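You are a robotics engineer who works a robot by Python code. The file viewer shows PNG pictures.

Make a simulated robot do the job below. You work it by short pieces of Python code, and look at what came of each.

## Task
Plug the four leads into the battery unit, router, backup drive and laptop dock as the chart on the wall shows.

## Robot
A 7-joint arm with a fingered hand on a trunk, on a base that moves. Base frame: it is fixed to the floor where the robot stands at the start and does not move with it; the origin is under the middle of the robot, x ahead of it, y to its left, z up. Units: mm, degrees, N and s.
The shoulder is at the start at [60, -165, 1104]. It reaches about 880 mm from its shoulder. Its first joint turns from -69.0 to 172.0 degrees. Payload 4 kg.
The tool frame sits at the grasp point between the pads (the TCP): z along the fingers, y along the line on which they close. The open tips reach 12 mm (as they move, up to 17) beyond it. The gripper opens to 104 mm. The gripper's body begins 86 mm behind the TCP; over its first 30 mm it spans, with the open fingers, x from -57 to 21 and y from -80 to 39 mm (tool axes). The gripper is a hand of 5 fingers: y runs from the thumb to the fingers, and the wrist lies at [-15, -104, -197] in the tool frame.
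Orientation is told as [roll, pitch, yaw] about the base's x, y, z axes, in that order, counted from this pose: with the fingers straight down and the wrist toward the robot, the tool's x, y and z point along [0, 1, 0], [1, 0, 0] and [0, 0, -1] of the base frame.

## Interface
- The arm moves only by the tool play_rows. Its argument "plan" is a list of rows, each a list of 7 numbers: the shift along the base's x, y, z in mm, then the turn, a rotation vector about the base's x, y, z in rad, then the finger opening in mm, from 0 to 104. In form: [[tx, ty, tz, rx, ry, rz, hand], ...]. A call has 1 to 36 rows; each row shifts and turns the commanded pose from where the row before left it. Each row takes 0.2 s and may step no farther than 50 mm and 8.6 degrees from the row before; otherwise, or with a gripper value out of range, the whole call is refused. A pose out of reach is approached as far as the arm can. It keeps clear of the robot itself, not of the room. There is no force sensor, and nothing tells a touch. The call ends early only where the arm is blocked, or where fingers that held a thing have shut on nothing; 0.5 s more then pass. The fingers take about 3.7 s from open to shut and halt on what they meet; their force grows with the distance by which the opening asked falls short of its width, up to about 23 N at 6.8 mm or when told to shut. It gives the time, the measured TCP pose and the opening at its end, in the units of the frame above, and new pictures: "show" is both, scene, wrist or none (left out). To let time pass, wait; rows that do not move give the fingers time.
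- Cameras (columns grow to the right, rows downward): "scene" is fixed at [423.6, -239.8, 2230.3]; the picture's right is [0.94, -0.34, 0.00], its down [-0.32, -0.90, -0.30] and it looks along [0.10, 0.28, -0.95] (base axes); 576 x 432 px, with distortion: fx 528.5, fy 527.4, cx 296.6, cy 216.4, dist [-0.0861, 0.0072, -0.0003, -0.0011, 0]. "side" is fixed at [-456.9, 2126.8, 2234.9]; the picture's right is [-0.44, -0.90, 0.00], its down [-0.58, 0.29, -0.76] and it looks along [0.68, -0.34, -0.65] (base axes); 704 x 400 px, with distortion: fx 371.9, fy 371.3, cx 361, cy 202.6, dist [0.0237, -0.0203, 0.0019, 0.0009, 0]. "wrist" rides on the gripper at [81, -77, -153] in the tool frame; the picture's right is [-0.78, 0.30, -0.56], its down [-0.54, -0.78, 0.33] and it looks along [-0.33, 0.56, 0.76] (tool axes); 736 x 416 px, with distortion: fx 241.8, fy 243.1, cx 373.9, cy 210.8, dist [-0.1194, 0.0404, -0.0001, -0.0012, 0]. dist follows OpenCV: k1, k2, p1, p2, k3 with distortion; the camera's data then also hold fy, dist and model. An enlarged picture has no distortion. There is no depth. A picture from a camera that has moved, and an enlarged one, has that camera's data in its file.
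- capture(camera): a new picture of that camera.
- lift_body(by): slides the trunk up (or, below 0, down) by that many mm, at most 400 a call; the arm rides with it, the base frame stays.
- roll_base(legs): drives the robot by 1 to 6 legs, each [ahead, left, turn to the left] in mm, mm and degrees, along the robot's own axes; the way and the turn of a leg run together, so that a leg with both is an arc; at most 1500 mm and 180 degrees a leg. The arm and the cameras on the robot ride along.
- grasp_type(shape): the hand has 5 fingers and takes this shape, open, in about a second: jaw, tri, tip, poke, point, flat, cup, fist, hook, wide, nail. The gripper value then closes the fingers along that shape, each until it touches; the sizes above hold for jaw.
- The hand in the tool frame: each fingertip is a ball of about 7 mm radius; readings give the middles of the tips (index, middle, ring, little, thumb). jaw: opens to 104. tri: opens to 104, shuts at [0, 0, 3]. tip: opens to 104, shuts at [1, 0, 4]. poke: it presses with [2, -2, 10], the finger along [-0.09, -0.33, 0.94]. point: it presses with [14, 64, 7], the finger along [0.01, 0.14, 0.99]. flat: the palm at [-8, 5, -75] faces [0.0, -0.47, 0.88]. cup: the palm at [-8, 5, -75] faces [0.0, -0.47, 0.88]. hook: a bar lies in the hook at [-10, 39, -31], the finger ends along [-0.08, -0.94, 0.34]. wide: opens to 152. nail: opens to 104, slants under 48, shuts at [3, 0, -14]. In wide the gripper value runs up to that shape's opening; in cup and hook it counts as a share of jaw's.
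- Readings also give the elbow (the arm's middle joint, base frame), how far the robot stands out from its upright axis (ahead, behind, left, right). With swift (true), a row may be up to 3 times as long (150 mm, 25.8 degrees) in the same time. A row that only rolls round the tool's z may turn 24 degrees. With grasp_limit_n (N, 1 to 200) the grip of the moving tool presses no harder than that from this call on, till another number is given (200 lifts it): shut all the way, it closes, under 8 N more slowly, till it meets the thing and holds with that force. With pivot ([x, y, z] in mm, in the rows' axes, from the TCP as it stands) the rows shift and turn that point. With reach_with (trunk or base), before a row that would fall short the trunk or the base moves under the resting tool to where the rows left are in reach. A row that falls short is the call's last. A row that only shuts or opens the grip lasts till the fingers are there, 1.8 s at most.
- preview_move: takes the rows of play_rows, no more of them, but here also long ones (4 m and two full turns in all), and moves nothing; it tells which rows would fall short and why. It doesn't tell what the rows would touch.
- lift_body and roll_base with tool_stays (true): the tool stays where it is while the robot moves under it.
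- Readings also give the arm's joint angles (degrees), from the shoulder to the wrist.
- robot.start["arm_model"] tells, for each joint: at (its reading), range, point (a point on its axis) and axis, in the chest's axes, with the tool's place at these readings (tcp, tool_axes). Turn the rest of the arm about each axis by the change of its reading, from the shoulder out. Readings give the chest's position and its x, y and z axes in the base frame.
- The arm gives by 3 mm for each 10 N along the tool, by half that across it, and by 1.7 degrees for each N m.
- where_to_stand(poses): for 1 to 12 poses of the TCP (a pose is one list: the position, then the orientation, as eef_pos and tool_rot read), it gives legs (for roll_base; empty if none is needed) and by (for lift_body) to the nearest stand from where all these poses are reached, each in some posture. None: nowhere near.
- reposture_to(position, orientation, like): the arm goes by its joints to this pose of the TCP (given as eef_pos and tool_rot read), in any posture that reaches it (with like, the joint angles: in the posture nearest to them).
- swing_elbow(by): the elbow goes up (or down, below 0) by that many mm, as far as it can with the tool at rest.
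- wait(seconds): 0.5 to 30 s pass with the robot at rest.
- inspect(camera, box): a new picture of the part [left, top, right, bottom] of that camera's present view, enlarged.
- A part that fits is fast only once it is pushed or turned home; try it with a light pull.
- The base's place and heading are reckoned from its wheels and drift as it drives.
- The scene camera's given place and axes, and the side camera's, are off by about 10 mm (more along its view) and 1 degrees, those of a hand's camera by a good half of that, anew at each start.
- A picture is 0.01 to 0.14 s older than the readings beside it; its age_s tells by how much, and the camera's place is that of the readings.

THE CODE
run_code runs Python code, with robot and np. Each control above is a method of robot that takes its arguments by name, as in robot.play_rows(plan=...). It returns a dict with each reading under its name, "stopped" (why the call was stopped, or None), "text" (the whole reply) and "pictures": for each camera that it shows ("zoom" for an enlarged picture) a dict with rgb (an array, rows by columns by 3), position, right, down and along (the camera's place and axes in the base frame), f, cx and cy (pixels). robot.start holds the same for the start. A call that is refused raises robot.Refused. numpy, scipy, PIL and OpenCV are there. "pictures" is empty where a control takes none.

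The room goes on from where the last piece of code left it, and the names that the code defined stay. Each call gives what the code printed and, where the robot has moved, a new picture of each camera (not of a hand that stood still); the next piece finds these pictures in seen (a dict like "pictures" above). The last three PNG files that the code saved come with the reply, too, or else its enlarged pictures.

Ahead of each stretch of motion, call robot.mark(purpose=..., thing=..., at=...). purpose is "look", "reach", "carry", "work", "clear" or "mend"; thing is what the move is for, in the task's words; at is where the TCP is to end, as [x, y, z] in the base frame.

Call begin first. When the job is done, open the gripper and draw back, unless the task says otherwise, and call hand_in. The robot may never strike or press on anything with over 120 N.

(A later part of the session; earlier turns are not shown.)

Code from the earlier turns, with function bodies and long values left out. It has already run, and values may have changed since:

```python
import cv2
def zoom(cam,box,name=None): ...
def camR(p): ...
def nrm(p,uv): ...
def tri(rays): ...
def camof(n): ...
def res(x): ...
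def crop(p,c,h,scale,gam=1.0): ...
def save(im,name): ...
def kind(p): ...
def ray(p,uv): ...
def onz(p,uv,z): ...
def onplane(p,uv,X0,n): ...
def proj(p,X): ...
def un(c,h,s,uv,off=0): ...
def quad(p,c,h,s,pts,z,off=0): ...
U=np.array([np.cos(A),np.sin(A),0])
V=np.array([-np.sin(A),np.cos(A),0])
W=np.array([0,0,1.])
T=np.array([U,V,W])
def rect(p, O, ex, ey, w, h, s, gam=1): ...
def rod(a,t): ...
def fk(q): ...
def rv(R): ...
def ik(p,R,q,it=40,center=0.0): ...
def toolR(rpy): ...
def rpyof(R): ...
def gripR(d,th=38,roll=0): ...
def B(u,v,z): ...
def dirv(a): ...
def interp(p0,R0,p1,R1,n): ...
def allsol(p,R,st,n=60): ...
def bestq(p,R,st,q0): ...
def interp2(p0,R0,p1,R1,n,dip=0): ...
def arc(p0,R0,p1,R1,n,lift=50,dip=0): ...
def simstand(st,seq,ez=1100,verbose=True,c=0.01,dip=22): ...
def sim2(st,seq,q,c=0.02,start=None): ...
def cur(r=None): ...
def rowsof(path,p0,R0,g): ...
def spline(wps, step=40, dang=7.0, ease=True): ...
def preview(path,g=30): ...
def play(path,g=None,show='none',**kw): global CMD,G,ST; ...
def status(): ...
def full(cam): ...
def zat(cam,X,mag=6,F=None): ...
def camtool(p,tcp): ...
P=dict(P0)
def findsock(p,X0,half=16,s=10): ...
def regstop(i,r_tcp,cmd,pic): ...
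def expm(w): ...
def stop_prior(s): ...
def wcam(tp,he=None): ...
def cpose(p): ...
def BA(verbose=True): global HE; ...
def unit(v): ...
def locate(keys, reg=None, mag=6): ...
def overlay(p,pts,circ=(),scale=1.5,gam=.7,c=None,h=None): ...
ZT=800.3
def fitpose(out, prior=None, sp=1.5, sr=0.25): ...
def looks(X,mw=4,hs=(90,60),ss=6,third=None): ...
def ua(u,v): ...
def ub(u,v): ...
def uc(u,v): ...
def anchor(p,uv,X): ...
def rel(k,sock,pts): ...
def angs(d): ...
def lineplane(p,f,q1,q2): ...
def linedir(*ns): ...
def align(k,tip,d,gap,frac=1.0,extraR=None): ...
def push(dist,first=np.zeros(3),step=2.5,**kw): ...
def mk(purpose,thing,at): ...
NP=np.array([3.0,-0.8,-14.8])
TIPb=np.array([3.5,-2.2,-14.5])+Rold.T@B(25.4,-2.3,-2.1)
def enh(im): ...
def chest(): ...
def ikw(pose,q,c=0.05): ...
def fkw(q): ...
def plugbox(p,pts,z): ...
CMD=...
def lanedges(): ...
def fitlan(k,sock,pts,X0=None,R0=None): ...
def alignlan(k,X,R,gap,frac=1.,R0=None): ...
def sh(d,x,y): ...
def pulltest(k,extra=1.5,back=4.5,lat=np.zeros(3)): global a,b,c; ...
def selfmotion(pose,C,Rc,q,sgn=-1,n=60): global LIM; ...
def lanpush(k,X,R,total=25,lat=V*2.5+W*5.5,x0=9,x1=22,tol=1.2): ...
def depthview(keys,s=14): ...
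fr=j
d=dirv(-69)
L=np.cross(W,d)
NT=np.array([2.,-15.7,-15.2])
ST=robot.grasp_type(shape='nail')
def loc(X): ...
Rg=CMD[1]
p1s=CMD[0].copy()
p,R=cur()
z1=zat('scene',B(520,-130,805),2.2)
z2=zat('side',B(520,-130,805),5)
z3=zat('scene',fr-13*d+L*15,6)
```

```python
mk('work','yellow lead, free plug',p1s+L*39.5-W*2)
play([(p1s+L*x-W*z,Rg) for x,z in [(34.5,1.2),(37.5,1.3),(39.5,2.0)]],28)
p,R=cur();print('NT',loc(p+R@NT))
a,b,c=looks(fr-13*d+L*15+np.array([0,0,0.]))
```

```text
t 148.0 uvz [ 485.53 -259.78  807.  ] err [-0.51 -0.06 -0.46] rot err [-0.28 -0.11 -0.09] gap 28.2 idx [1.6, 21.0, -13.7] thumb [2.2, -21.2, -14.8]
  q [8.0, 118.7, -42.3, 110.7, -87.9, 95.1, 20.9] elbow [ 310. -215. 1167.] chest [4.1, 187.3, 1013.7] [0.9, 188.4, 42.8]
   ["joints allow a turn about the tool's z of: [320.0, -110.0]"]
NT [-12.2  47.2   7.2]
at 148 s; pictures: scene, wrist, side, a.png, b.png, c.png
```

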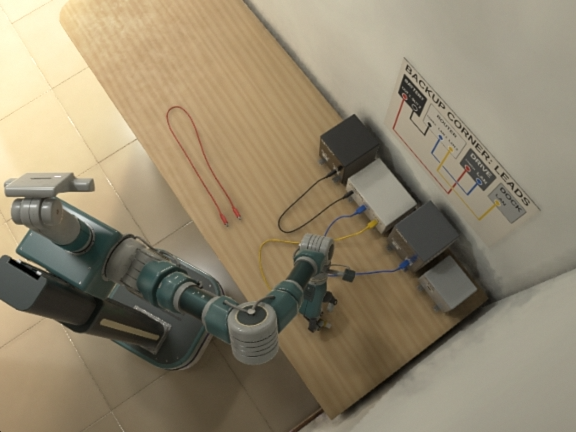

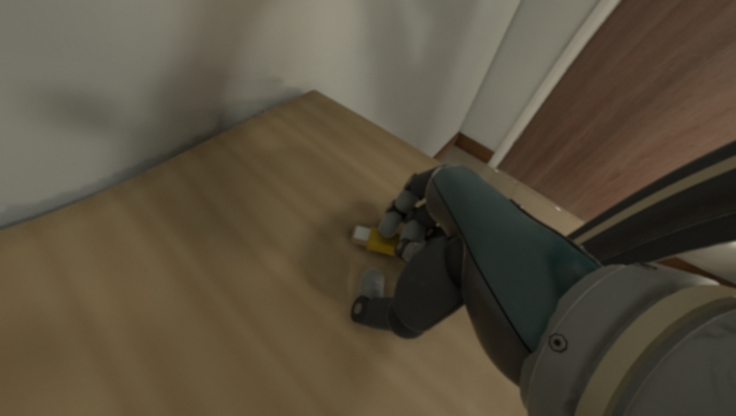

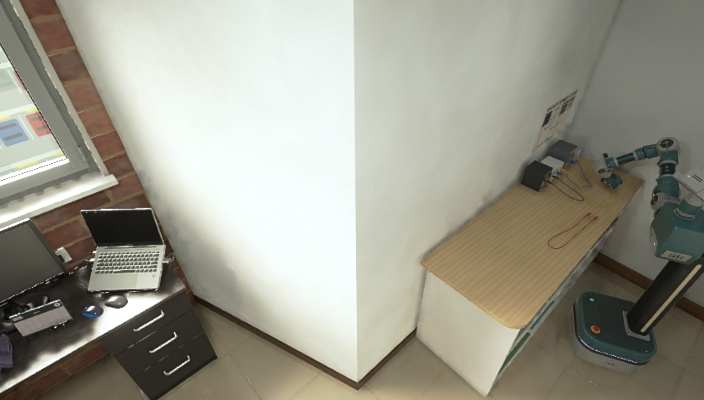

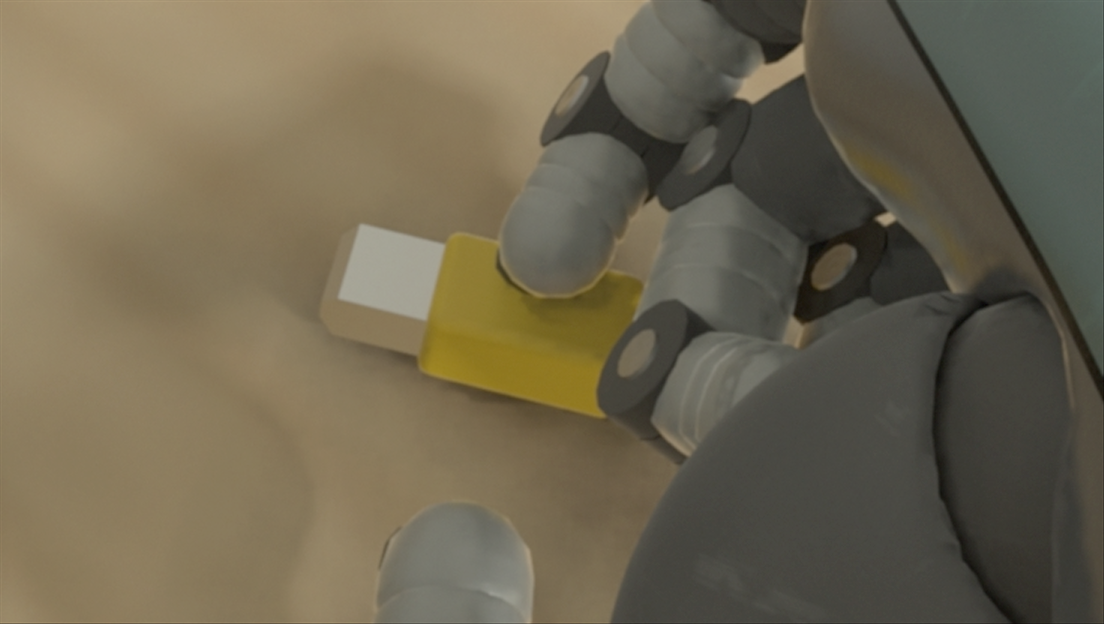

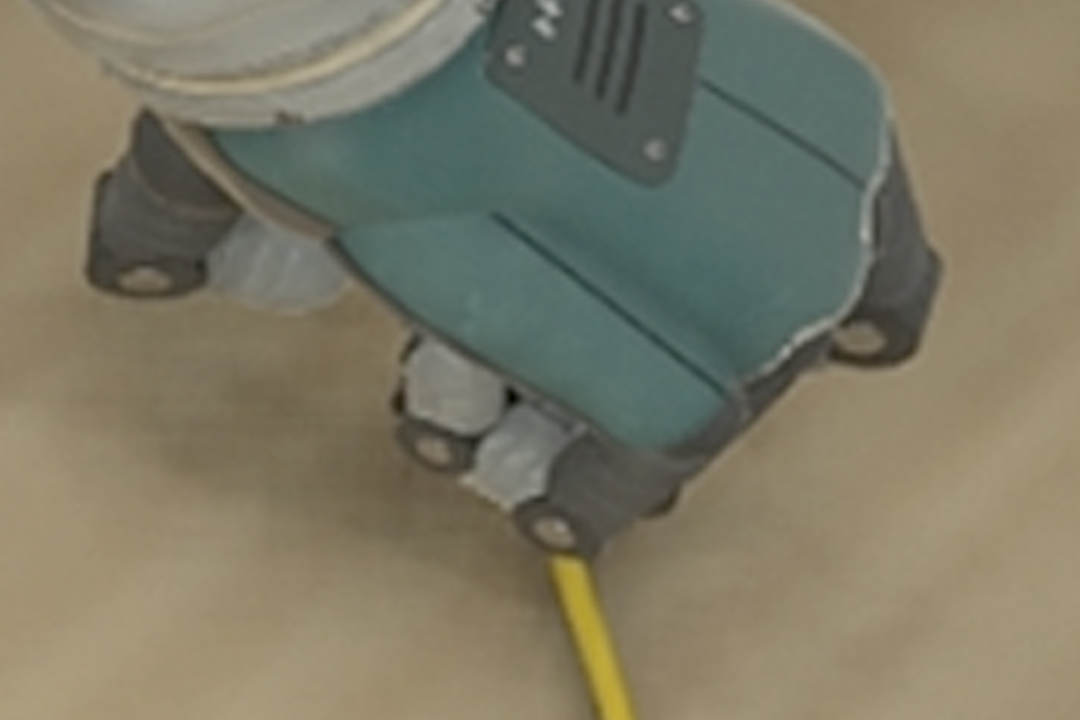

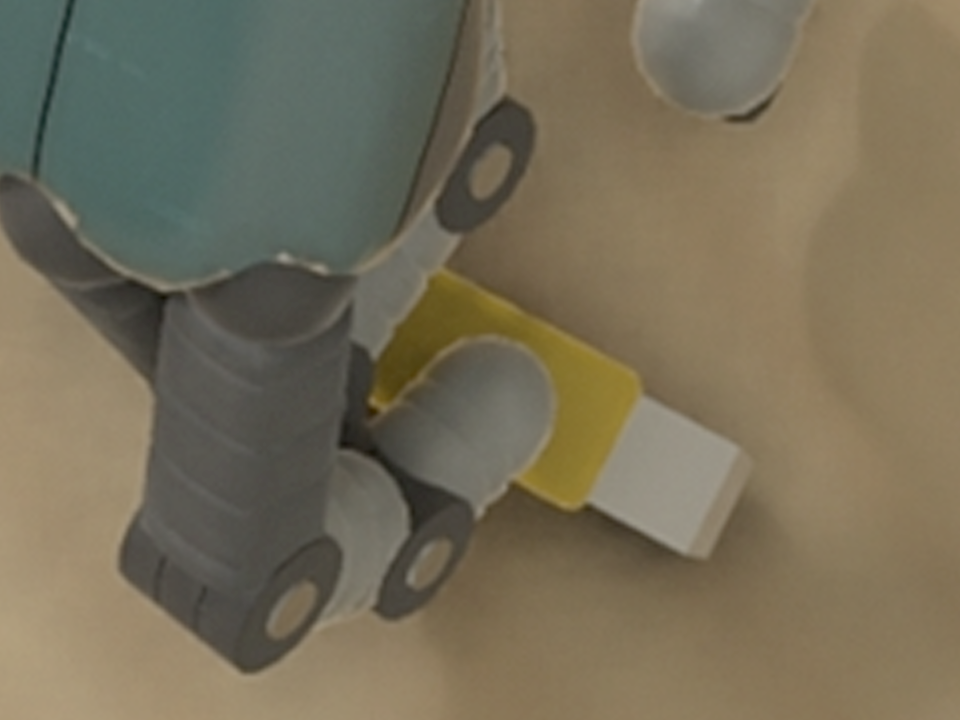

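```python
play([(p1s+L*x-W*z,Rg) for x,z in [(41,3.0),(41.5,3.8),(41.5,3.8)]],28)
p,R=cur();print('NT',loc(p+R@NT))
a,b,c=looks(fr-13*d+L*15+np.array([0,0,0.]));a1,c1=a,c
play([(p1s+L*x-W*z,Rg) for x,z in [(41.5,1.0)]],28)
p,R=cur();print('NT',loc(p+R@NT))
a,b,c=looks(fr-13*d+L*15+np.array([0,0,0.]))
save(np.hstack([crop(x,(330,215),(140,120),2.2,.7) for x in (a1,a)]),'a.png')
save(np.hstack([crop(x,(305,225),(70,60),4.4,.7) for x in (c1,c)]),'b.png')
```

```text
t 148.9 uvz [ 486.82 -259.64  805.1 ] err [-1.09 -0.64 -0.56] rot err [-0.34 -0.24 -0.09] gap 28.9 idx [1.6, 21.0, -13.7] thumb [2.2, -21.2, -14.8]
  q [7.5, 118.1, -41.7, 110.2, -88.2, 95.5, 21.0] elbow [ 312. -217. 1164.] chest [3.0, 186.3, 1014.2] [0.8, 188.4, 42.8]
   ["joints allow a turn about the tool's z of: [320.0, -110.0]"]
NT [-11.9  48.4   5.3]
t 149.6 uvz [ 485.26 -260.32  807.4 ] err [-2.65 -1.32 -1.06] rot err [-0.15 -0.16 -0.09] gap 27.0 idx [1.7, 21.0, -13.2] thumb [2.2, -21.2, -14.8]
  q [7.9, 118.6, -42.1, 110.5, -87.9, 95.3, 20.9] elbow [ 308. -217. 1166.] chest [3.2, 186.3, 1014.1] [0.9, 188.4, 42.8]
   ["joints allow a turn about the tool's z of: [320.0, -110.0]"]
NT [-11.7  46.7   7.7]
at 150 s; pictures: scene, wrist, side, c.png, a.png, b.png
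```

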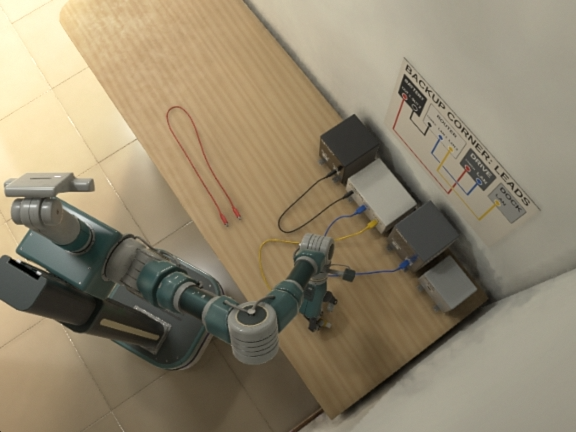

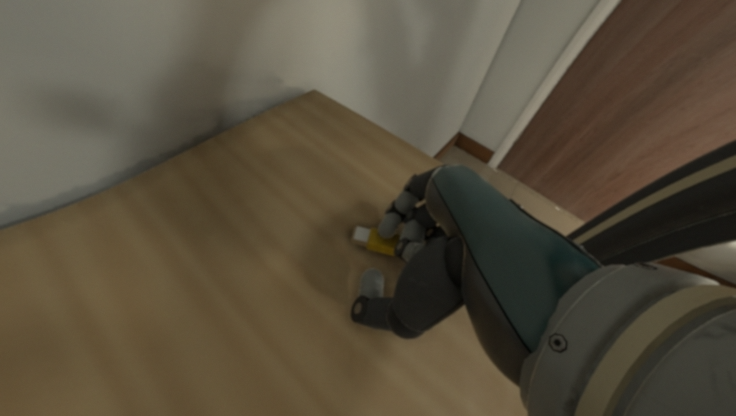

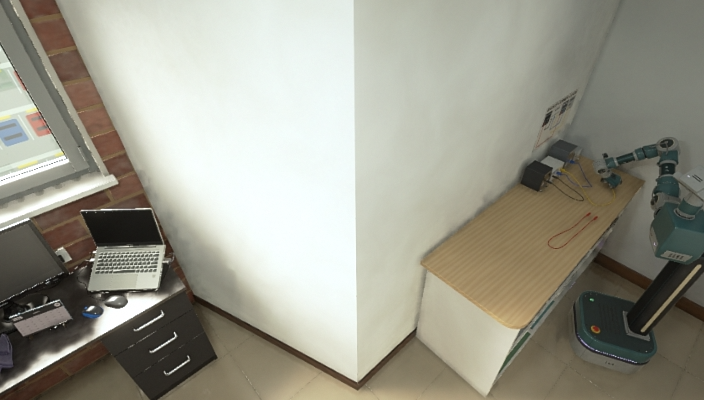

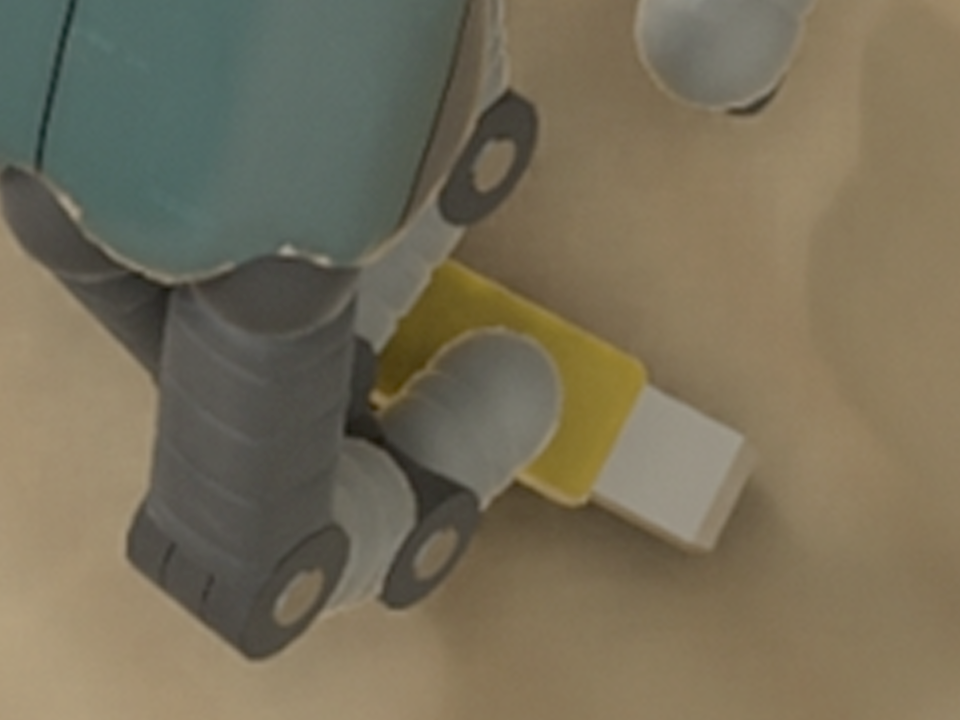

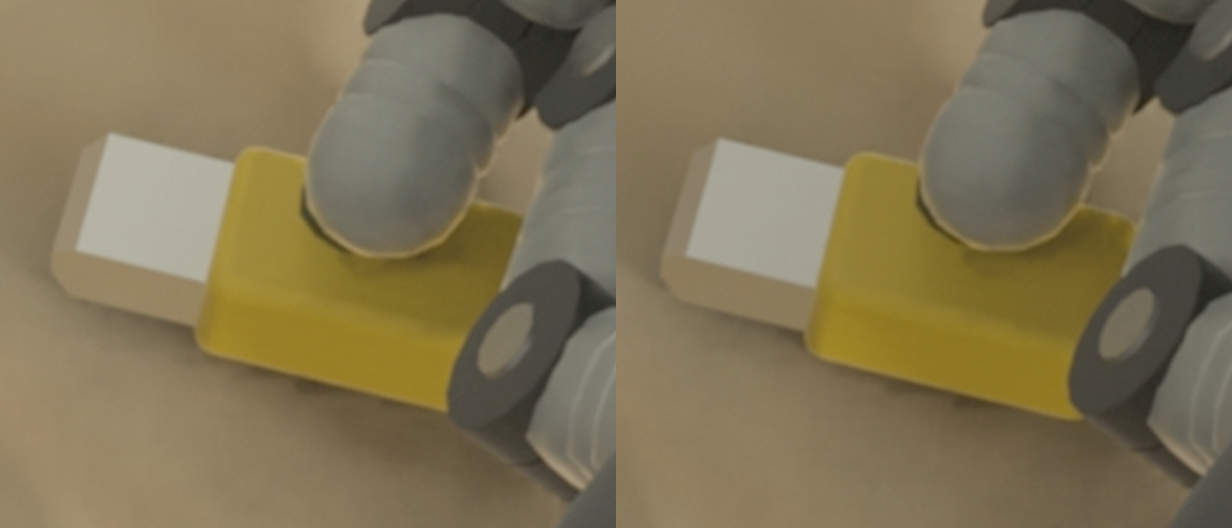

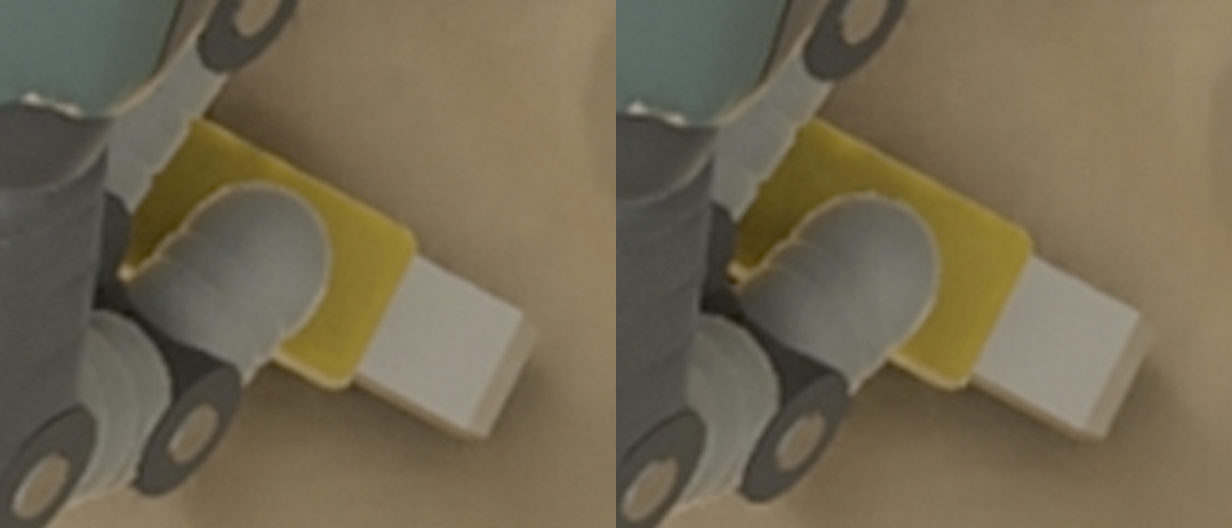

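```python
pts={nm:onz(c,uc(*uv),z) for nm,uv,z in [('jL',(647,385),810.4),('jR',(598,484),810.4),('eL',(743,438),810.4),('eR',(694,538),810.4),('l1',(450,262),811.5),('l2',(632,357),811.5),('th',(716,29),821),('ix',(492,396),821)]}
for k_,v_ in pts.items(): print(k_,loc(v_))
p,R=cur()
for i in (4,0): print(loc(p+R@np.array(ST['fingertips'][i])),loc(CMD[0]+CMD[1]@np.array(ST['fingertips'][i])))
d2=unit(unit(pts['eL']+pts['eR']-pts['jL']-pts['jR'])+unit(pts['l2']-pts['l1']));print(np.degrees(np.arctan2(d2@V,d2@U)), [np.degrees(np.arctan2(x@V,x@U)) for x in (pts['l2']-pts['l1'],pts['eL']-pts['jL'],pts['eR']-pts['jR'])])
fr2=(pts['jL']+pts['jR'])/2;fr2[2]=ZT+6
print(T@fr2)
zz=zat('side',P['KL']-U*15,6);zs=zat('scene',P['KL']-U*15,6)
save(crop(zz,(352,198),(180,120),3,.7),'b.png');save(crop(zs,(288,217),(240,180),2,.7),'c.png')
print(T@P['KL'],proj(zz,P['KL']),proj(zs,P['KL']))
```

```text
jL [ 0.5 22.6 -3.3]
jR [ 1.6 11.7 -3.3]
eL [11.3 23.4 -3.3]
eR [12.4 12.4 -3.3]
l1 [-22.4  21.9  -2.2]
l2 [-2.2 23.9 -2.2]
th [-12.3  54.7   7.3]
ix [-11.6  12.    7.3]
[-11.4  52.2   7.3] [-11.6  55.2   8.3]
[-11.1  10.    6.6] [-11.3  13.    7.8]
-63.967052467281036 [np.float64(-63.20112519046731), np.float64(-64.53742726299981), np.float64(-64.92810673591109)]
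[ 475.24 -272.09  806.3 ]
[ 748.51 -358.75  844.55] [[340.65 192.4 ]] [[318.83 199.84]]
at 150 s; pictures: b.png, c.png
```

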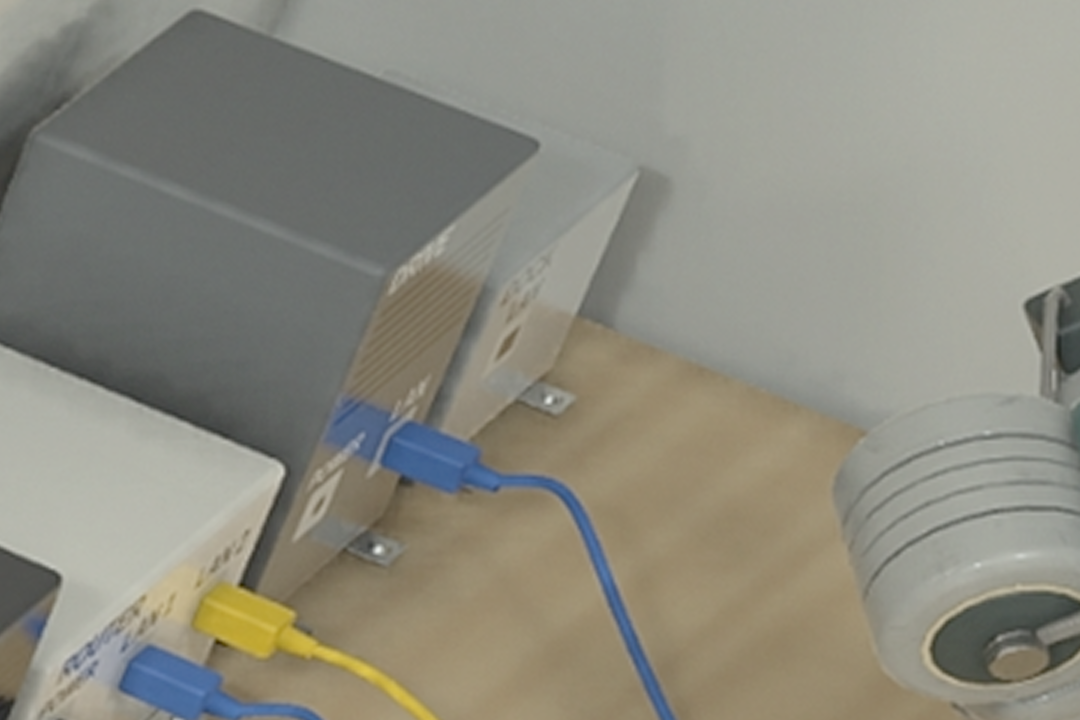

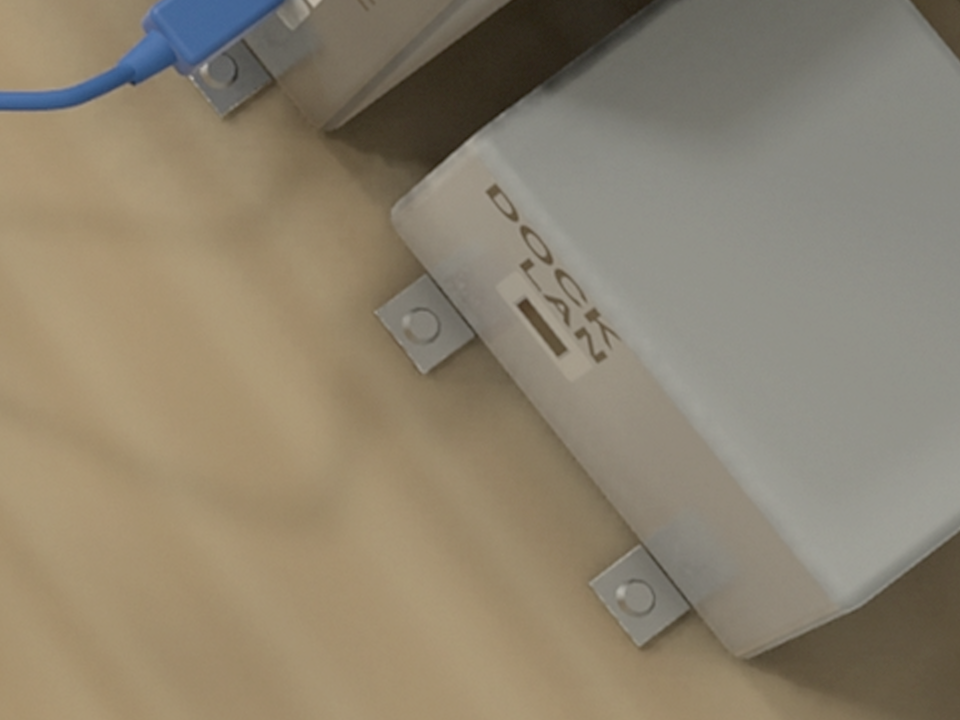

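```python
d2=dirv(-64);L2_=np.cross(W,d2)
Rg2=gripR(d2,28,-1.5);gp=fr2-17*d2;gp[2]=ZT+8.0
tg=gp-Rg2@NP
mk('reach','yellow lead, free plug',tg)
h=CMD[0][2]-tg[2];print(h)
Rm=interp(*CMD,tg,Rg2,2)[0][1]
play([((CMD[0]+tg+W*h)/2+W*1,Rm),(tg+W*h,Rg2),(tg+W*7,Rg2),(tg+W*2,Rg2),(tg,Rg2)],[28,28,28,24,24])
a,b,c=looks(fr2-10*d2)
```

```text
14.606289204885456
t 151.1 uvz [ 467.65 -260.57  796.1 ] err [-0.97  0.62  2.25] rot err [-0.13  0.05 -0.2 ] gap 22.7 idx [2.5, 19.5, -12.8] thumb [2.1, -19.1, -15.3]
  q [9.4, 120.9, -47.6, 116.4, -91.8, 89.9, 20.9] elbow [ 299. -215. 1176.] chest [3.0, 186.3, 1014.1] [0.8, 188.4, 42.8]
   ["joints allow a turn about the tool's z of: [320.0, -90.0]"]
at 151 s; pictures: scene, wrist, side, a.png, b.png, c.png
```

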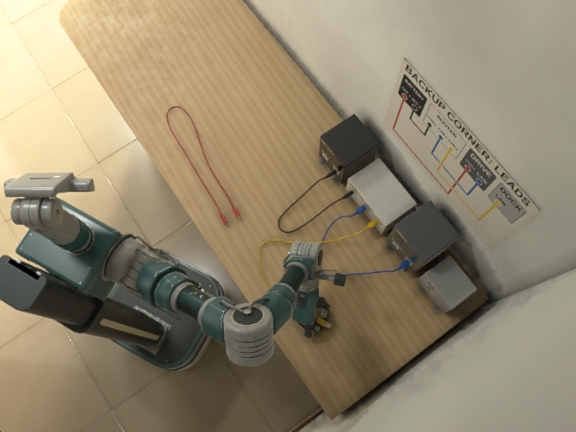

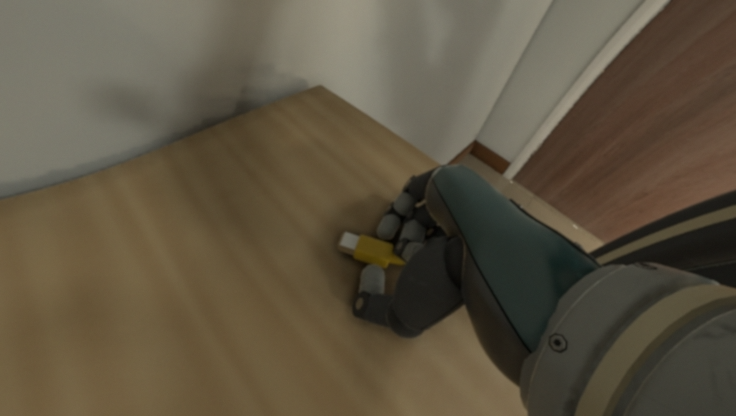

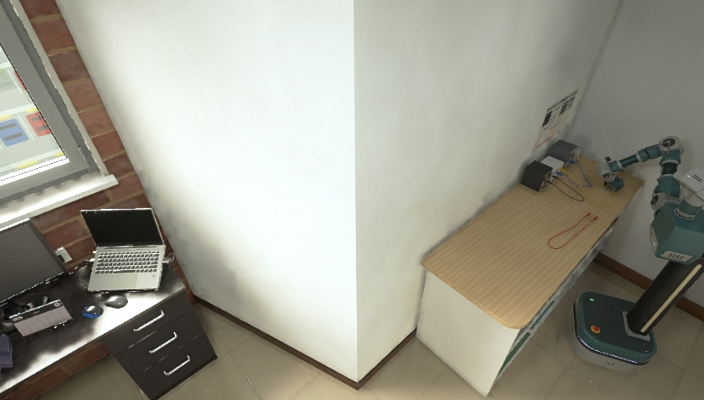

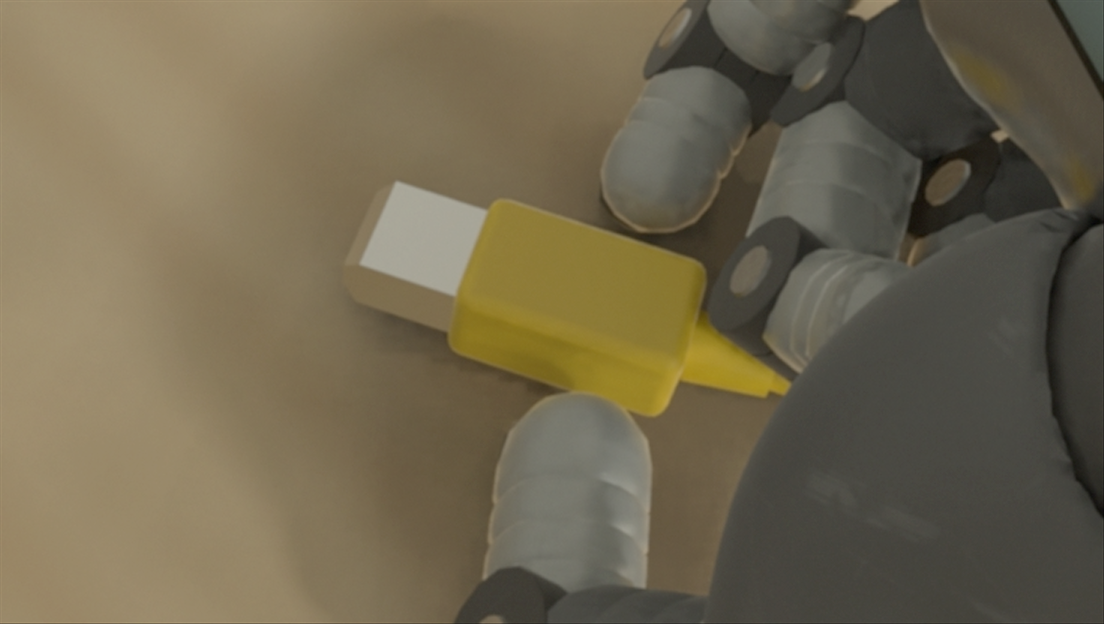

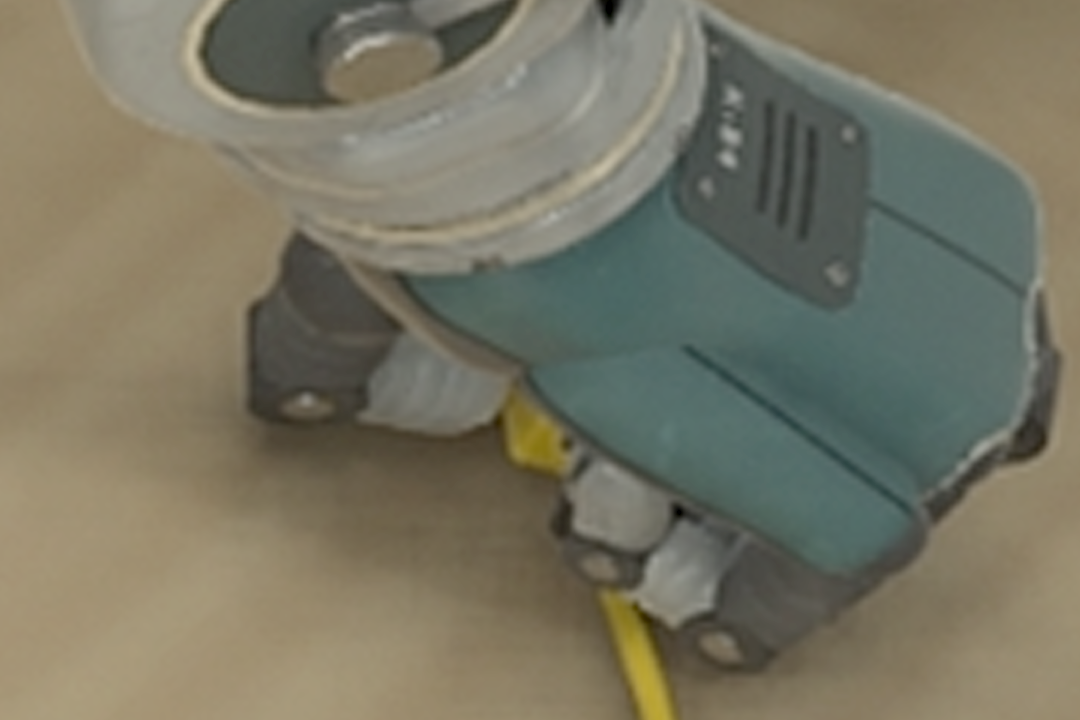

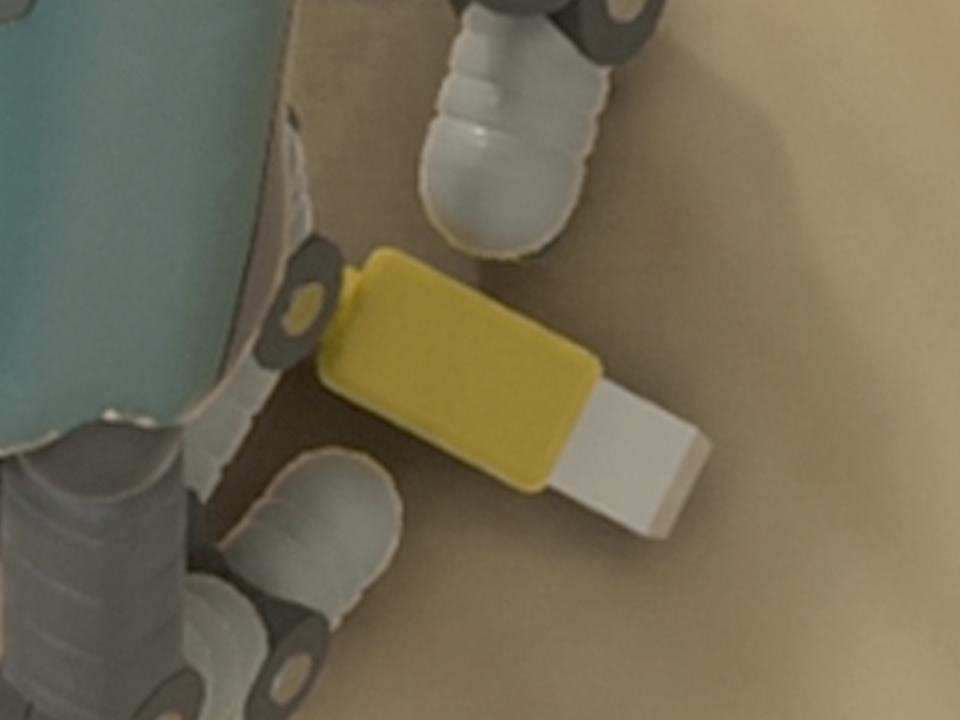

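```python
play([CMD]*2,[0,0],grasp_limit_n=5)
a,b,c=looks(fr2-10*d2)
TIPl=Rg2.T@(fr2+13.4*d2-CMD[0]);print(TIPl,TIPb)
Rt=gripR(dirv(-0.5),27.5,-1.0);pt=P['KL']-U*11-Rt@TIPl
Rm=gripR(dirv(-30),27.5,-1)
wp=[(CMD[0]+W*20,CMD[1]),(B(545,-335,848),Rm),(pt-U*45+W*6,Rt),(pt,Rt)]
path=spline(wp,32,6);print(len(path),T@pt);preview(path,0)
```

```text
t 152.5 uvz [ 468.49 -260.2   794.3 ] err [-0.12  0.99  0.45] rot err [-0.13  0.05 -0.2 ] gap 11.6 idx [3.1, 12.0, -14.4] thumb [3.2, -15.4, -16.0]
  q [9.4, 120.8, -47.6, 116.3, -91.8, 89.8, 21.0] elbow [ 302. -212. 1175.] chest [3.2, 186.3, 1014.1] [0.9, 188.4, 42.8]
   ["joints allow a turn about the tool's z of: [320.0, -90.0]"]
[28.9  -0.85  1.24] [25.03 -1.68 -0.67]
14 [ 711.29 -359.58  832.32]
every row is in reach
at 153 s; pictures: scene, wrist, side, a.png, b.png, c.png
```

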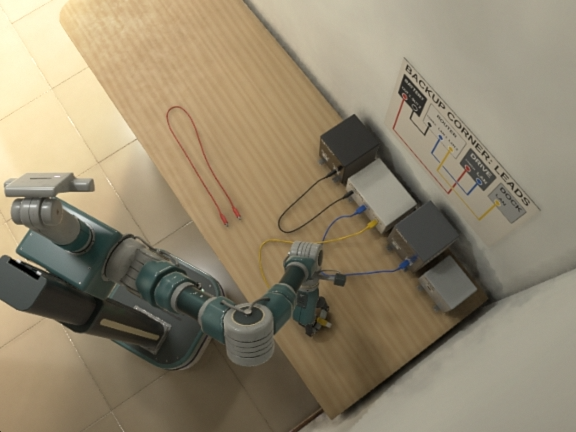

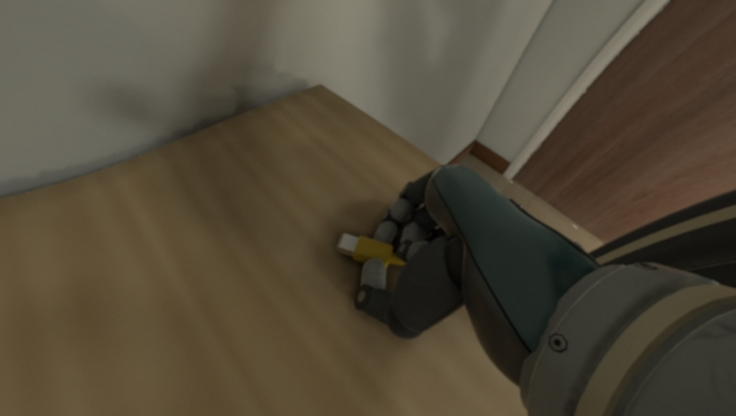

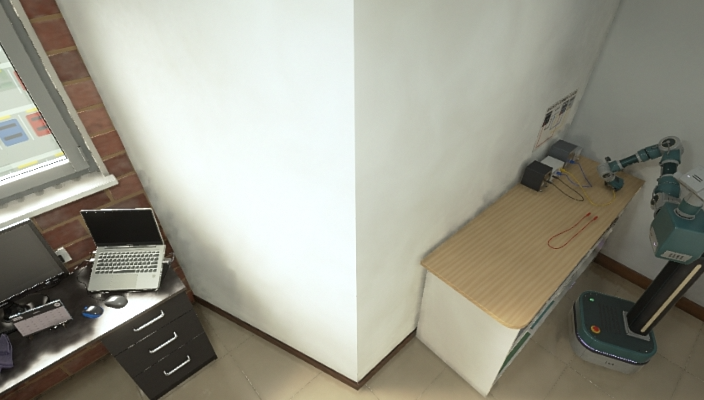

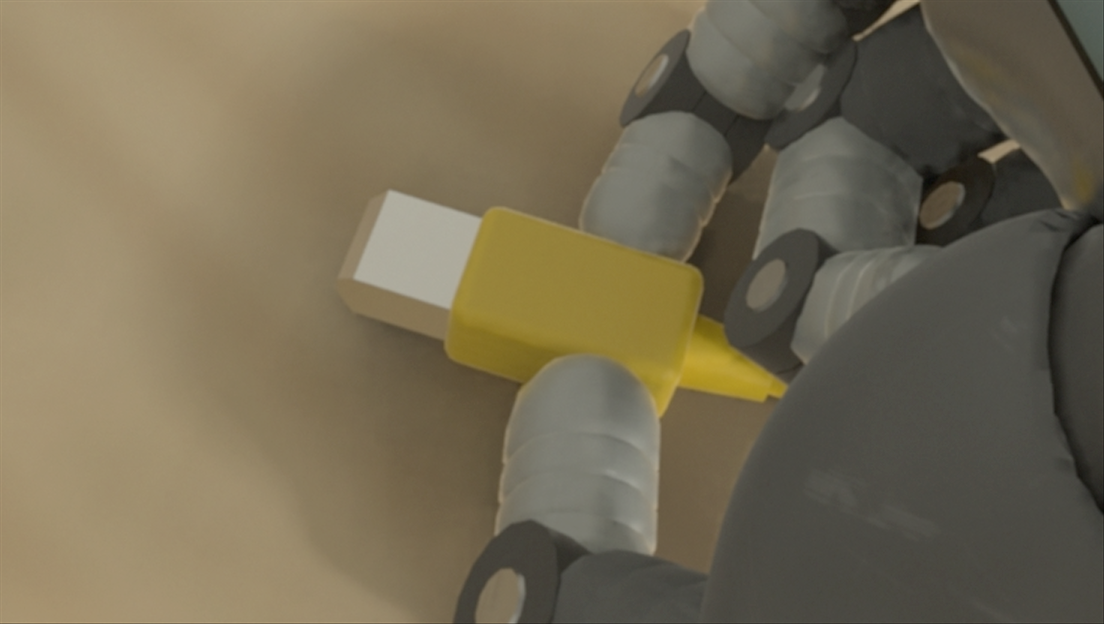

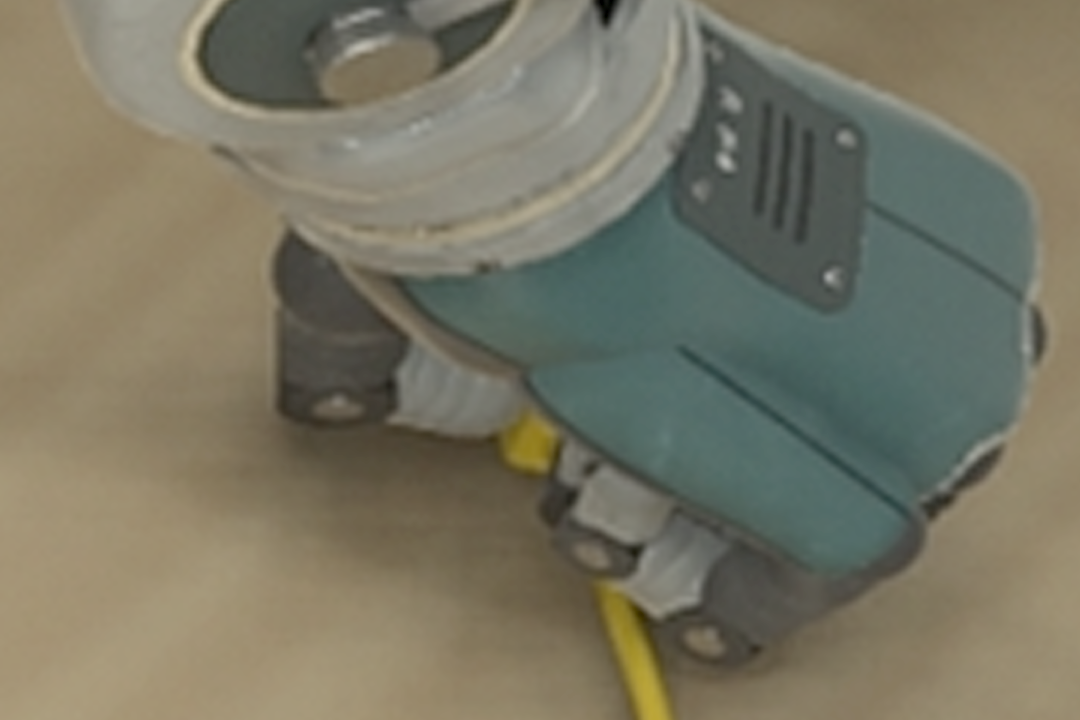

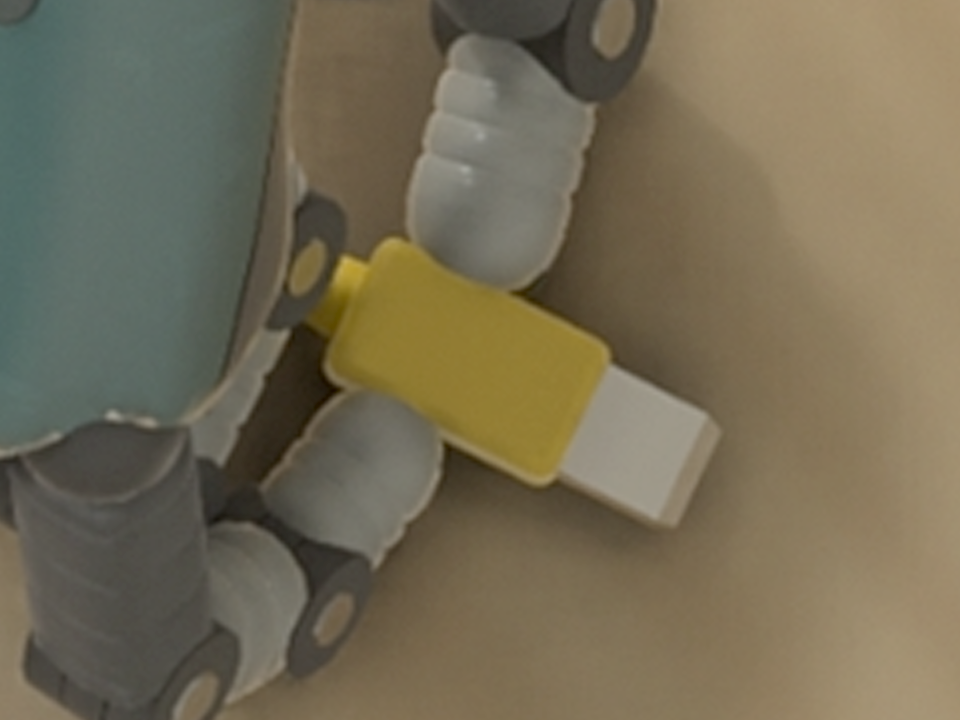

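```python
mk('carry','yellow lead to the dock LAN socket',pt)
p0,R0=CMD
play([(p0,R0),(p0+W*1,R0),(p0+W*5,R0),(p0+W*12,R0),(p0+W*20,R0)],0,grasp_limit_n=200)
a,b,c=looks(fr2-10*d2+W*20)
```

```text
t 153.8 uvz [ 466.5  -261.27  814.3 ] err [-2.12 -0.08  0.45] rot err [-0.09 -0.04  0.  ] gap 9.0 idx [3.3, 11.5, -13.3] thumb [3.9, -14.1, -14.9]
  q [10.8, 123.3, -47.1, 116.8, -90.0, 90.8, 19.1] elbow [ 292. -211. 1191.] chest [3.0, 186.3, 1014.1] [0.9, 188.4, 42.8]
   ["joints allow a turn about the tool's z of: [330.0, -100.0]"]
at 154 s; pictures: scene, wrist, side, a.png, b.png, c.png
```

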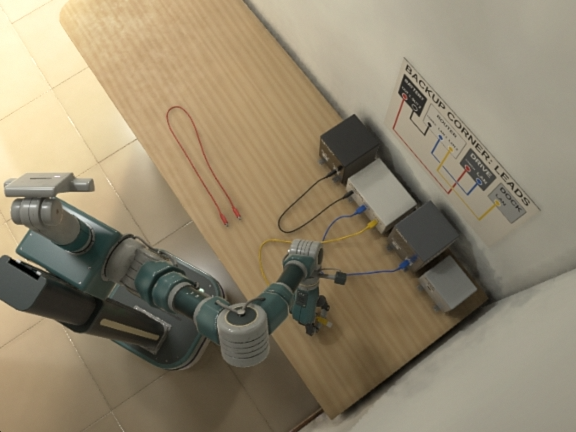

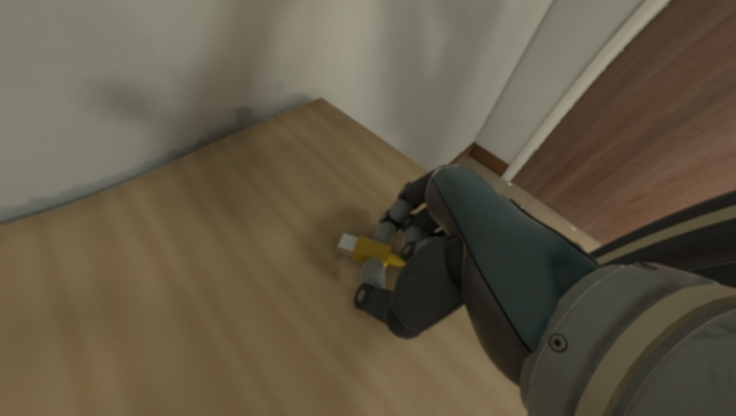

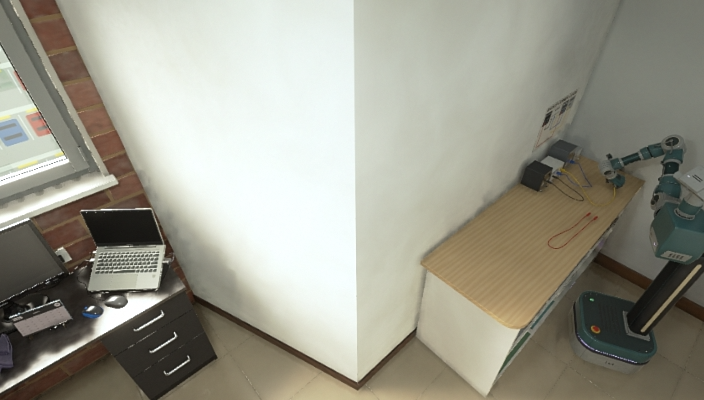

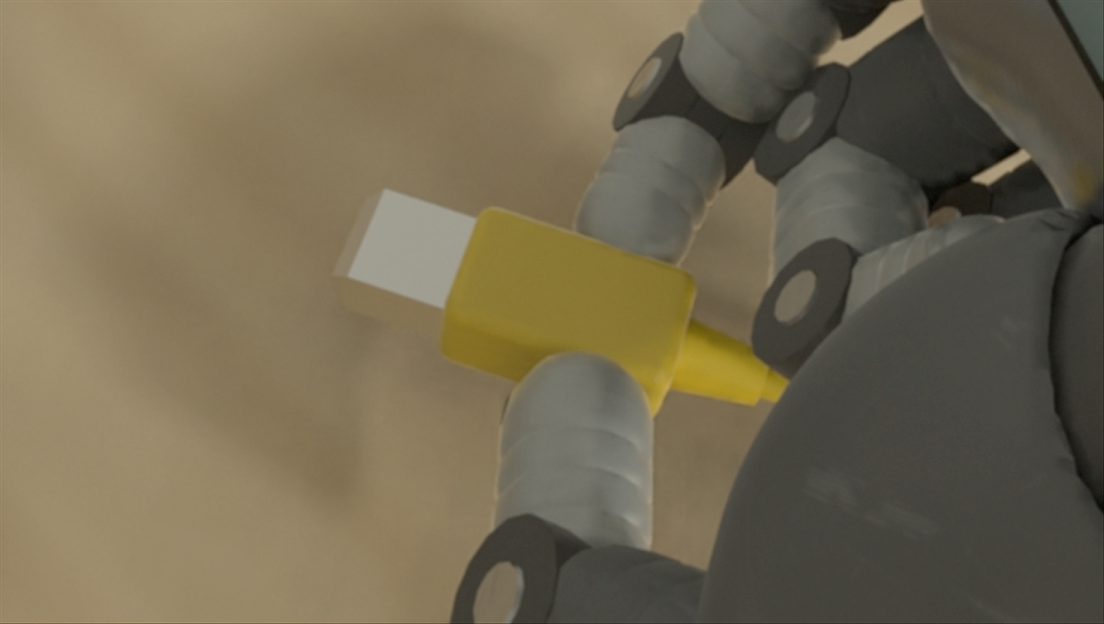

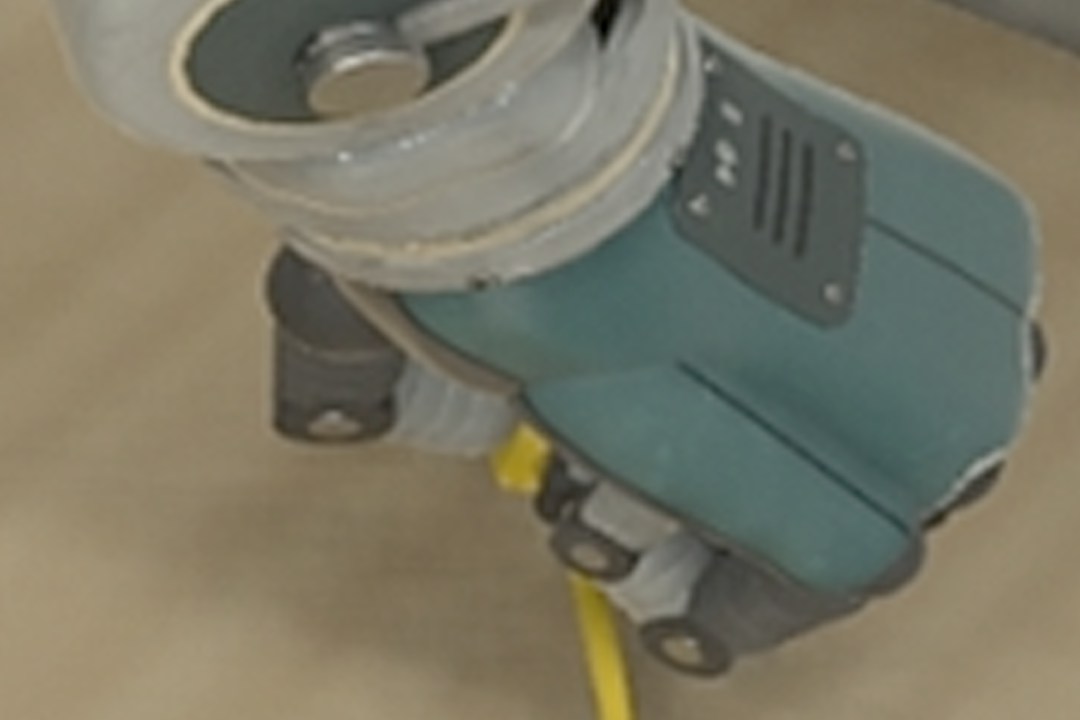

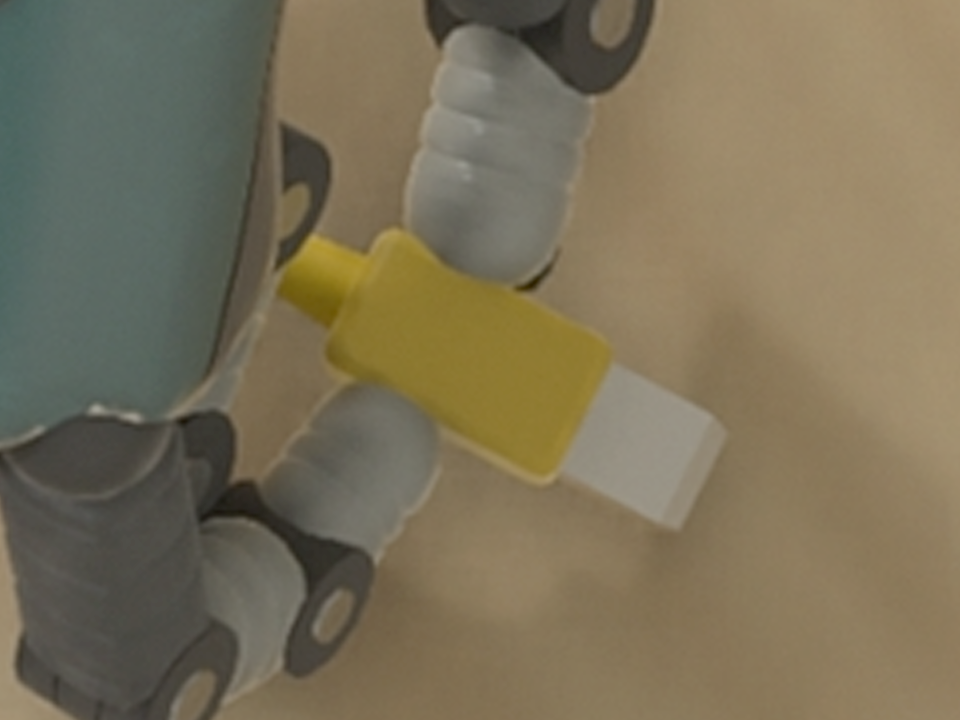

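```python
Rt=gripR(dirv(0.7),27.5,-1.5);pt=P['KL']-U*9-Rt@TIPl
Rm=gripR(dirv(-32),27.5,-1.5)
wp=[CMD,(B(545,-330,850),Rm),(pt-U*45+W*6,Rt),(pt,Rt)]
path=spline(wp,32,6)
path=path[:-1]+interp(*path[-2],*path[-1],2)
play(path,0)
a,b,c=looks(P['KL']-U*15)
```

```text
t 157.7 uvz [ 711.67 -361.03  830.3 ] err [-1.64 -0.79 -2.03] rot err [-0.1  0.1 -0.1] gap 8.6 idx [4.9, 10.9, -14.1] thumb [3.9, -14.1, -14.9]
  q [12.8, 112.3, -45.7, 82.2, -114.9, 50.4, -50.7] elbow [ 310. -230. 1131.] chest [3.5, 186.1, 1013.2] [0.8, 188.4, 42.8]
   ["joints allow a turn about the tool's z of: [40.0, -140.0]"]
at 158 s; pictures: scene, wrist, side, a.png, b.png, c.png
```

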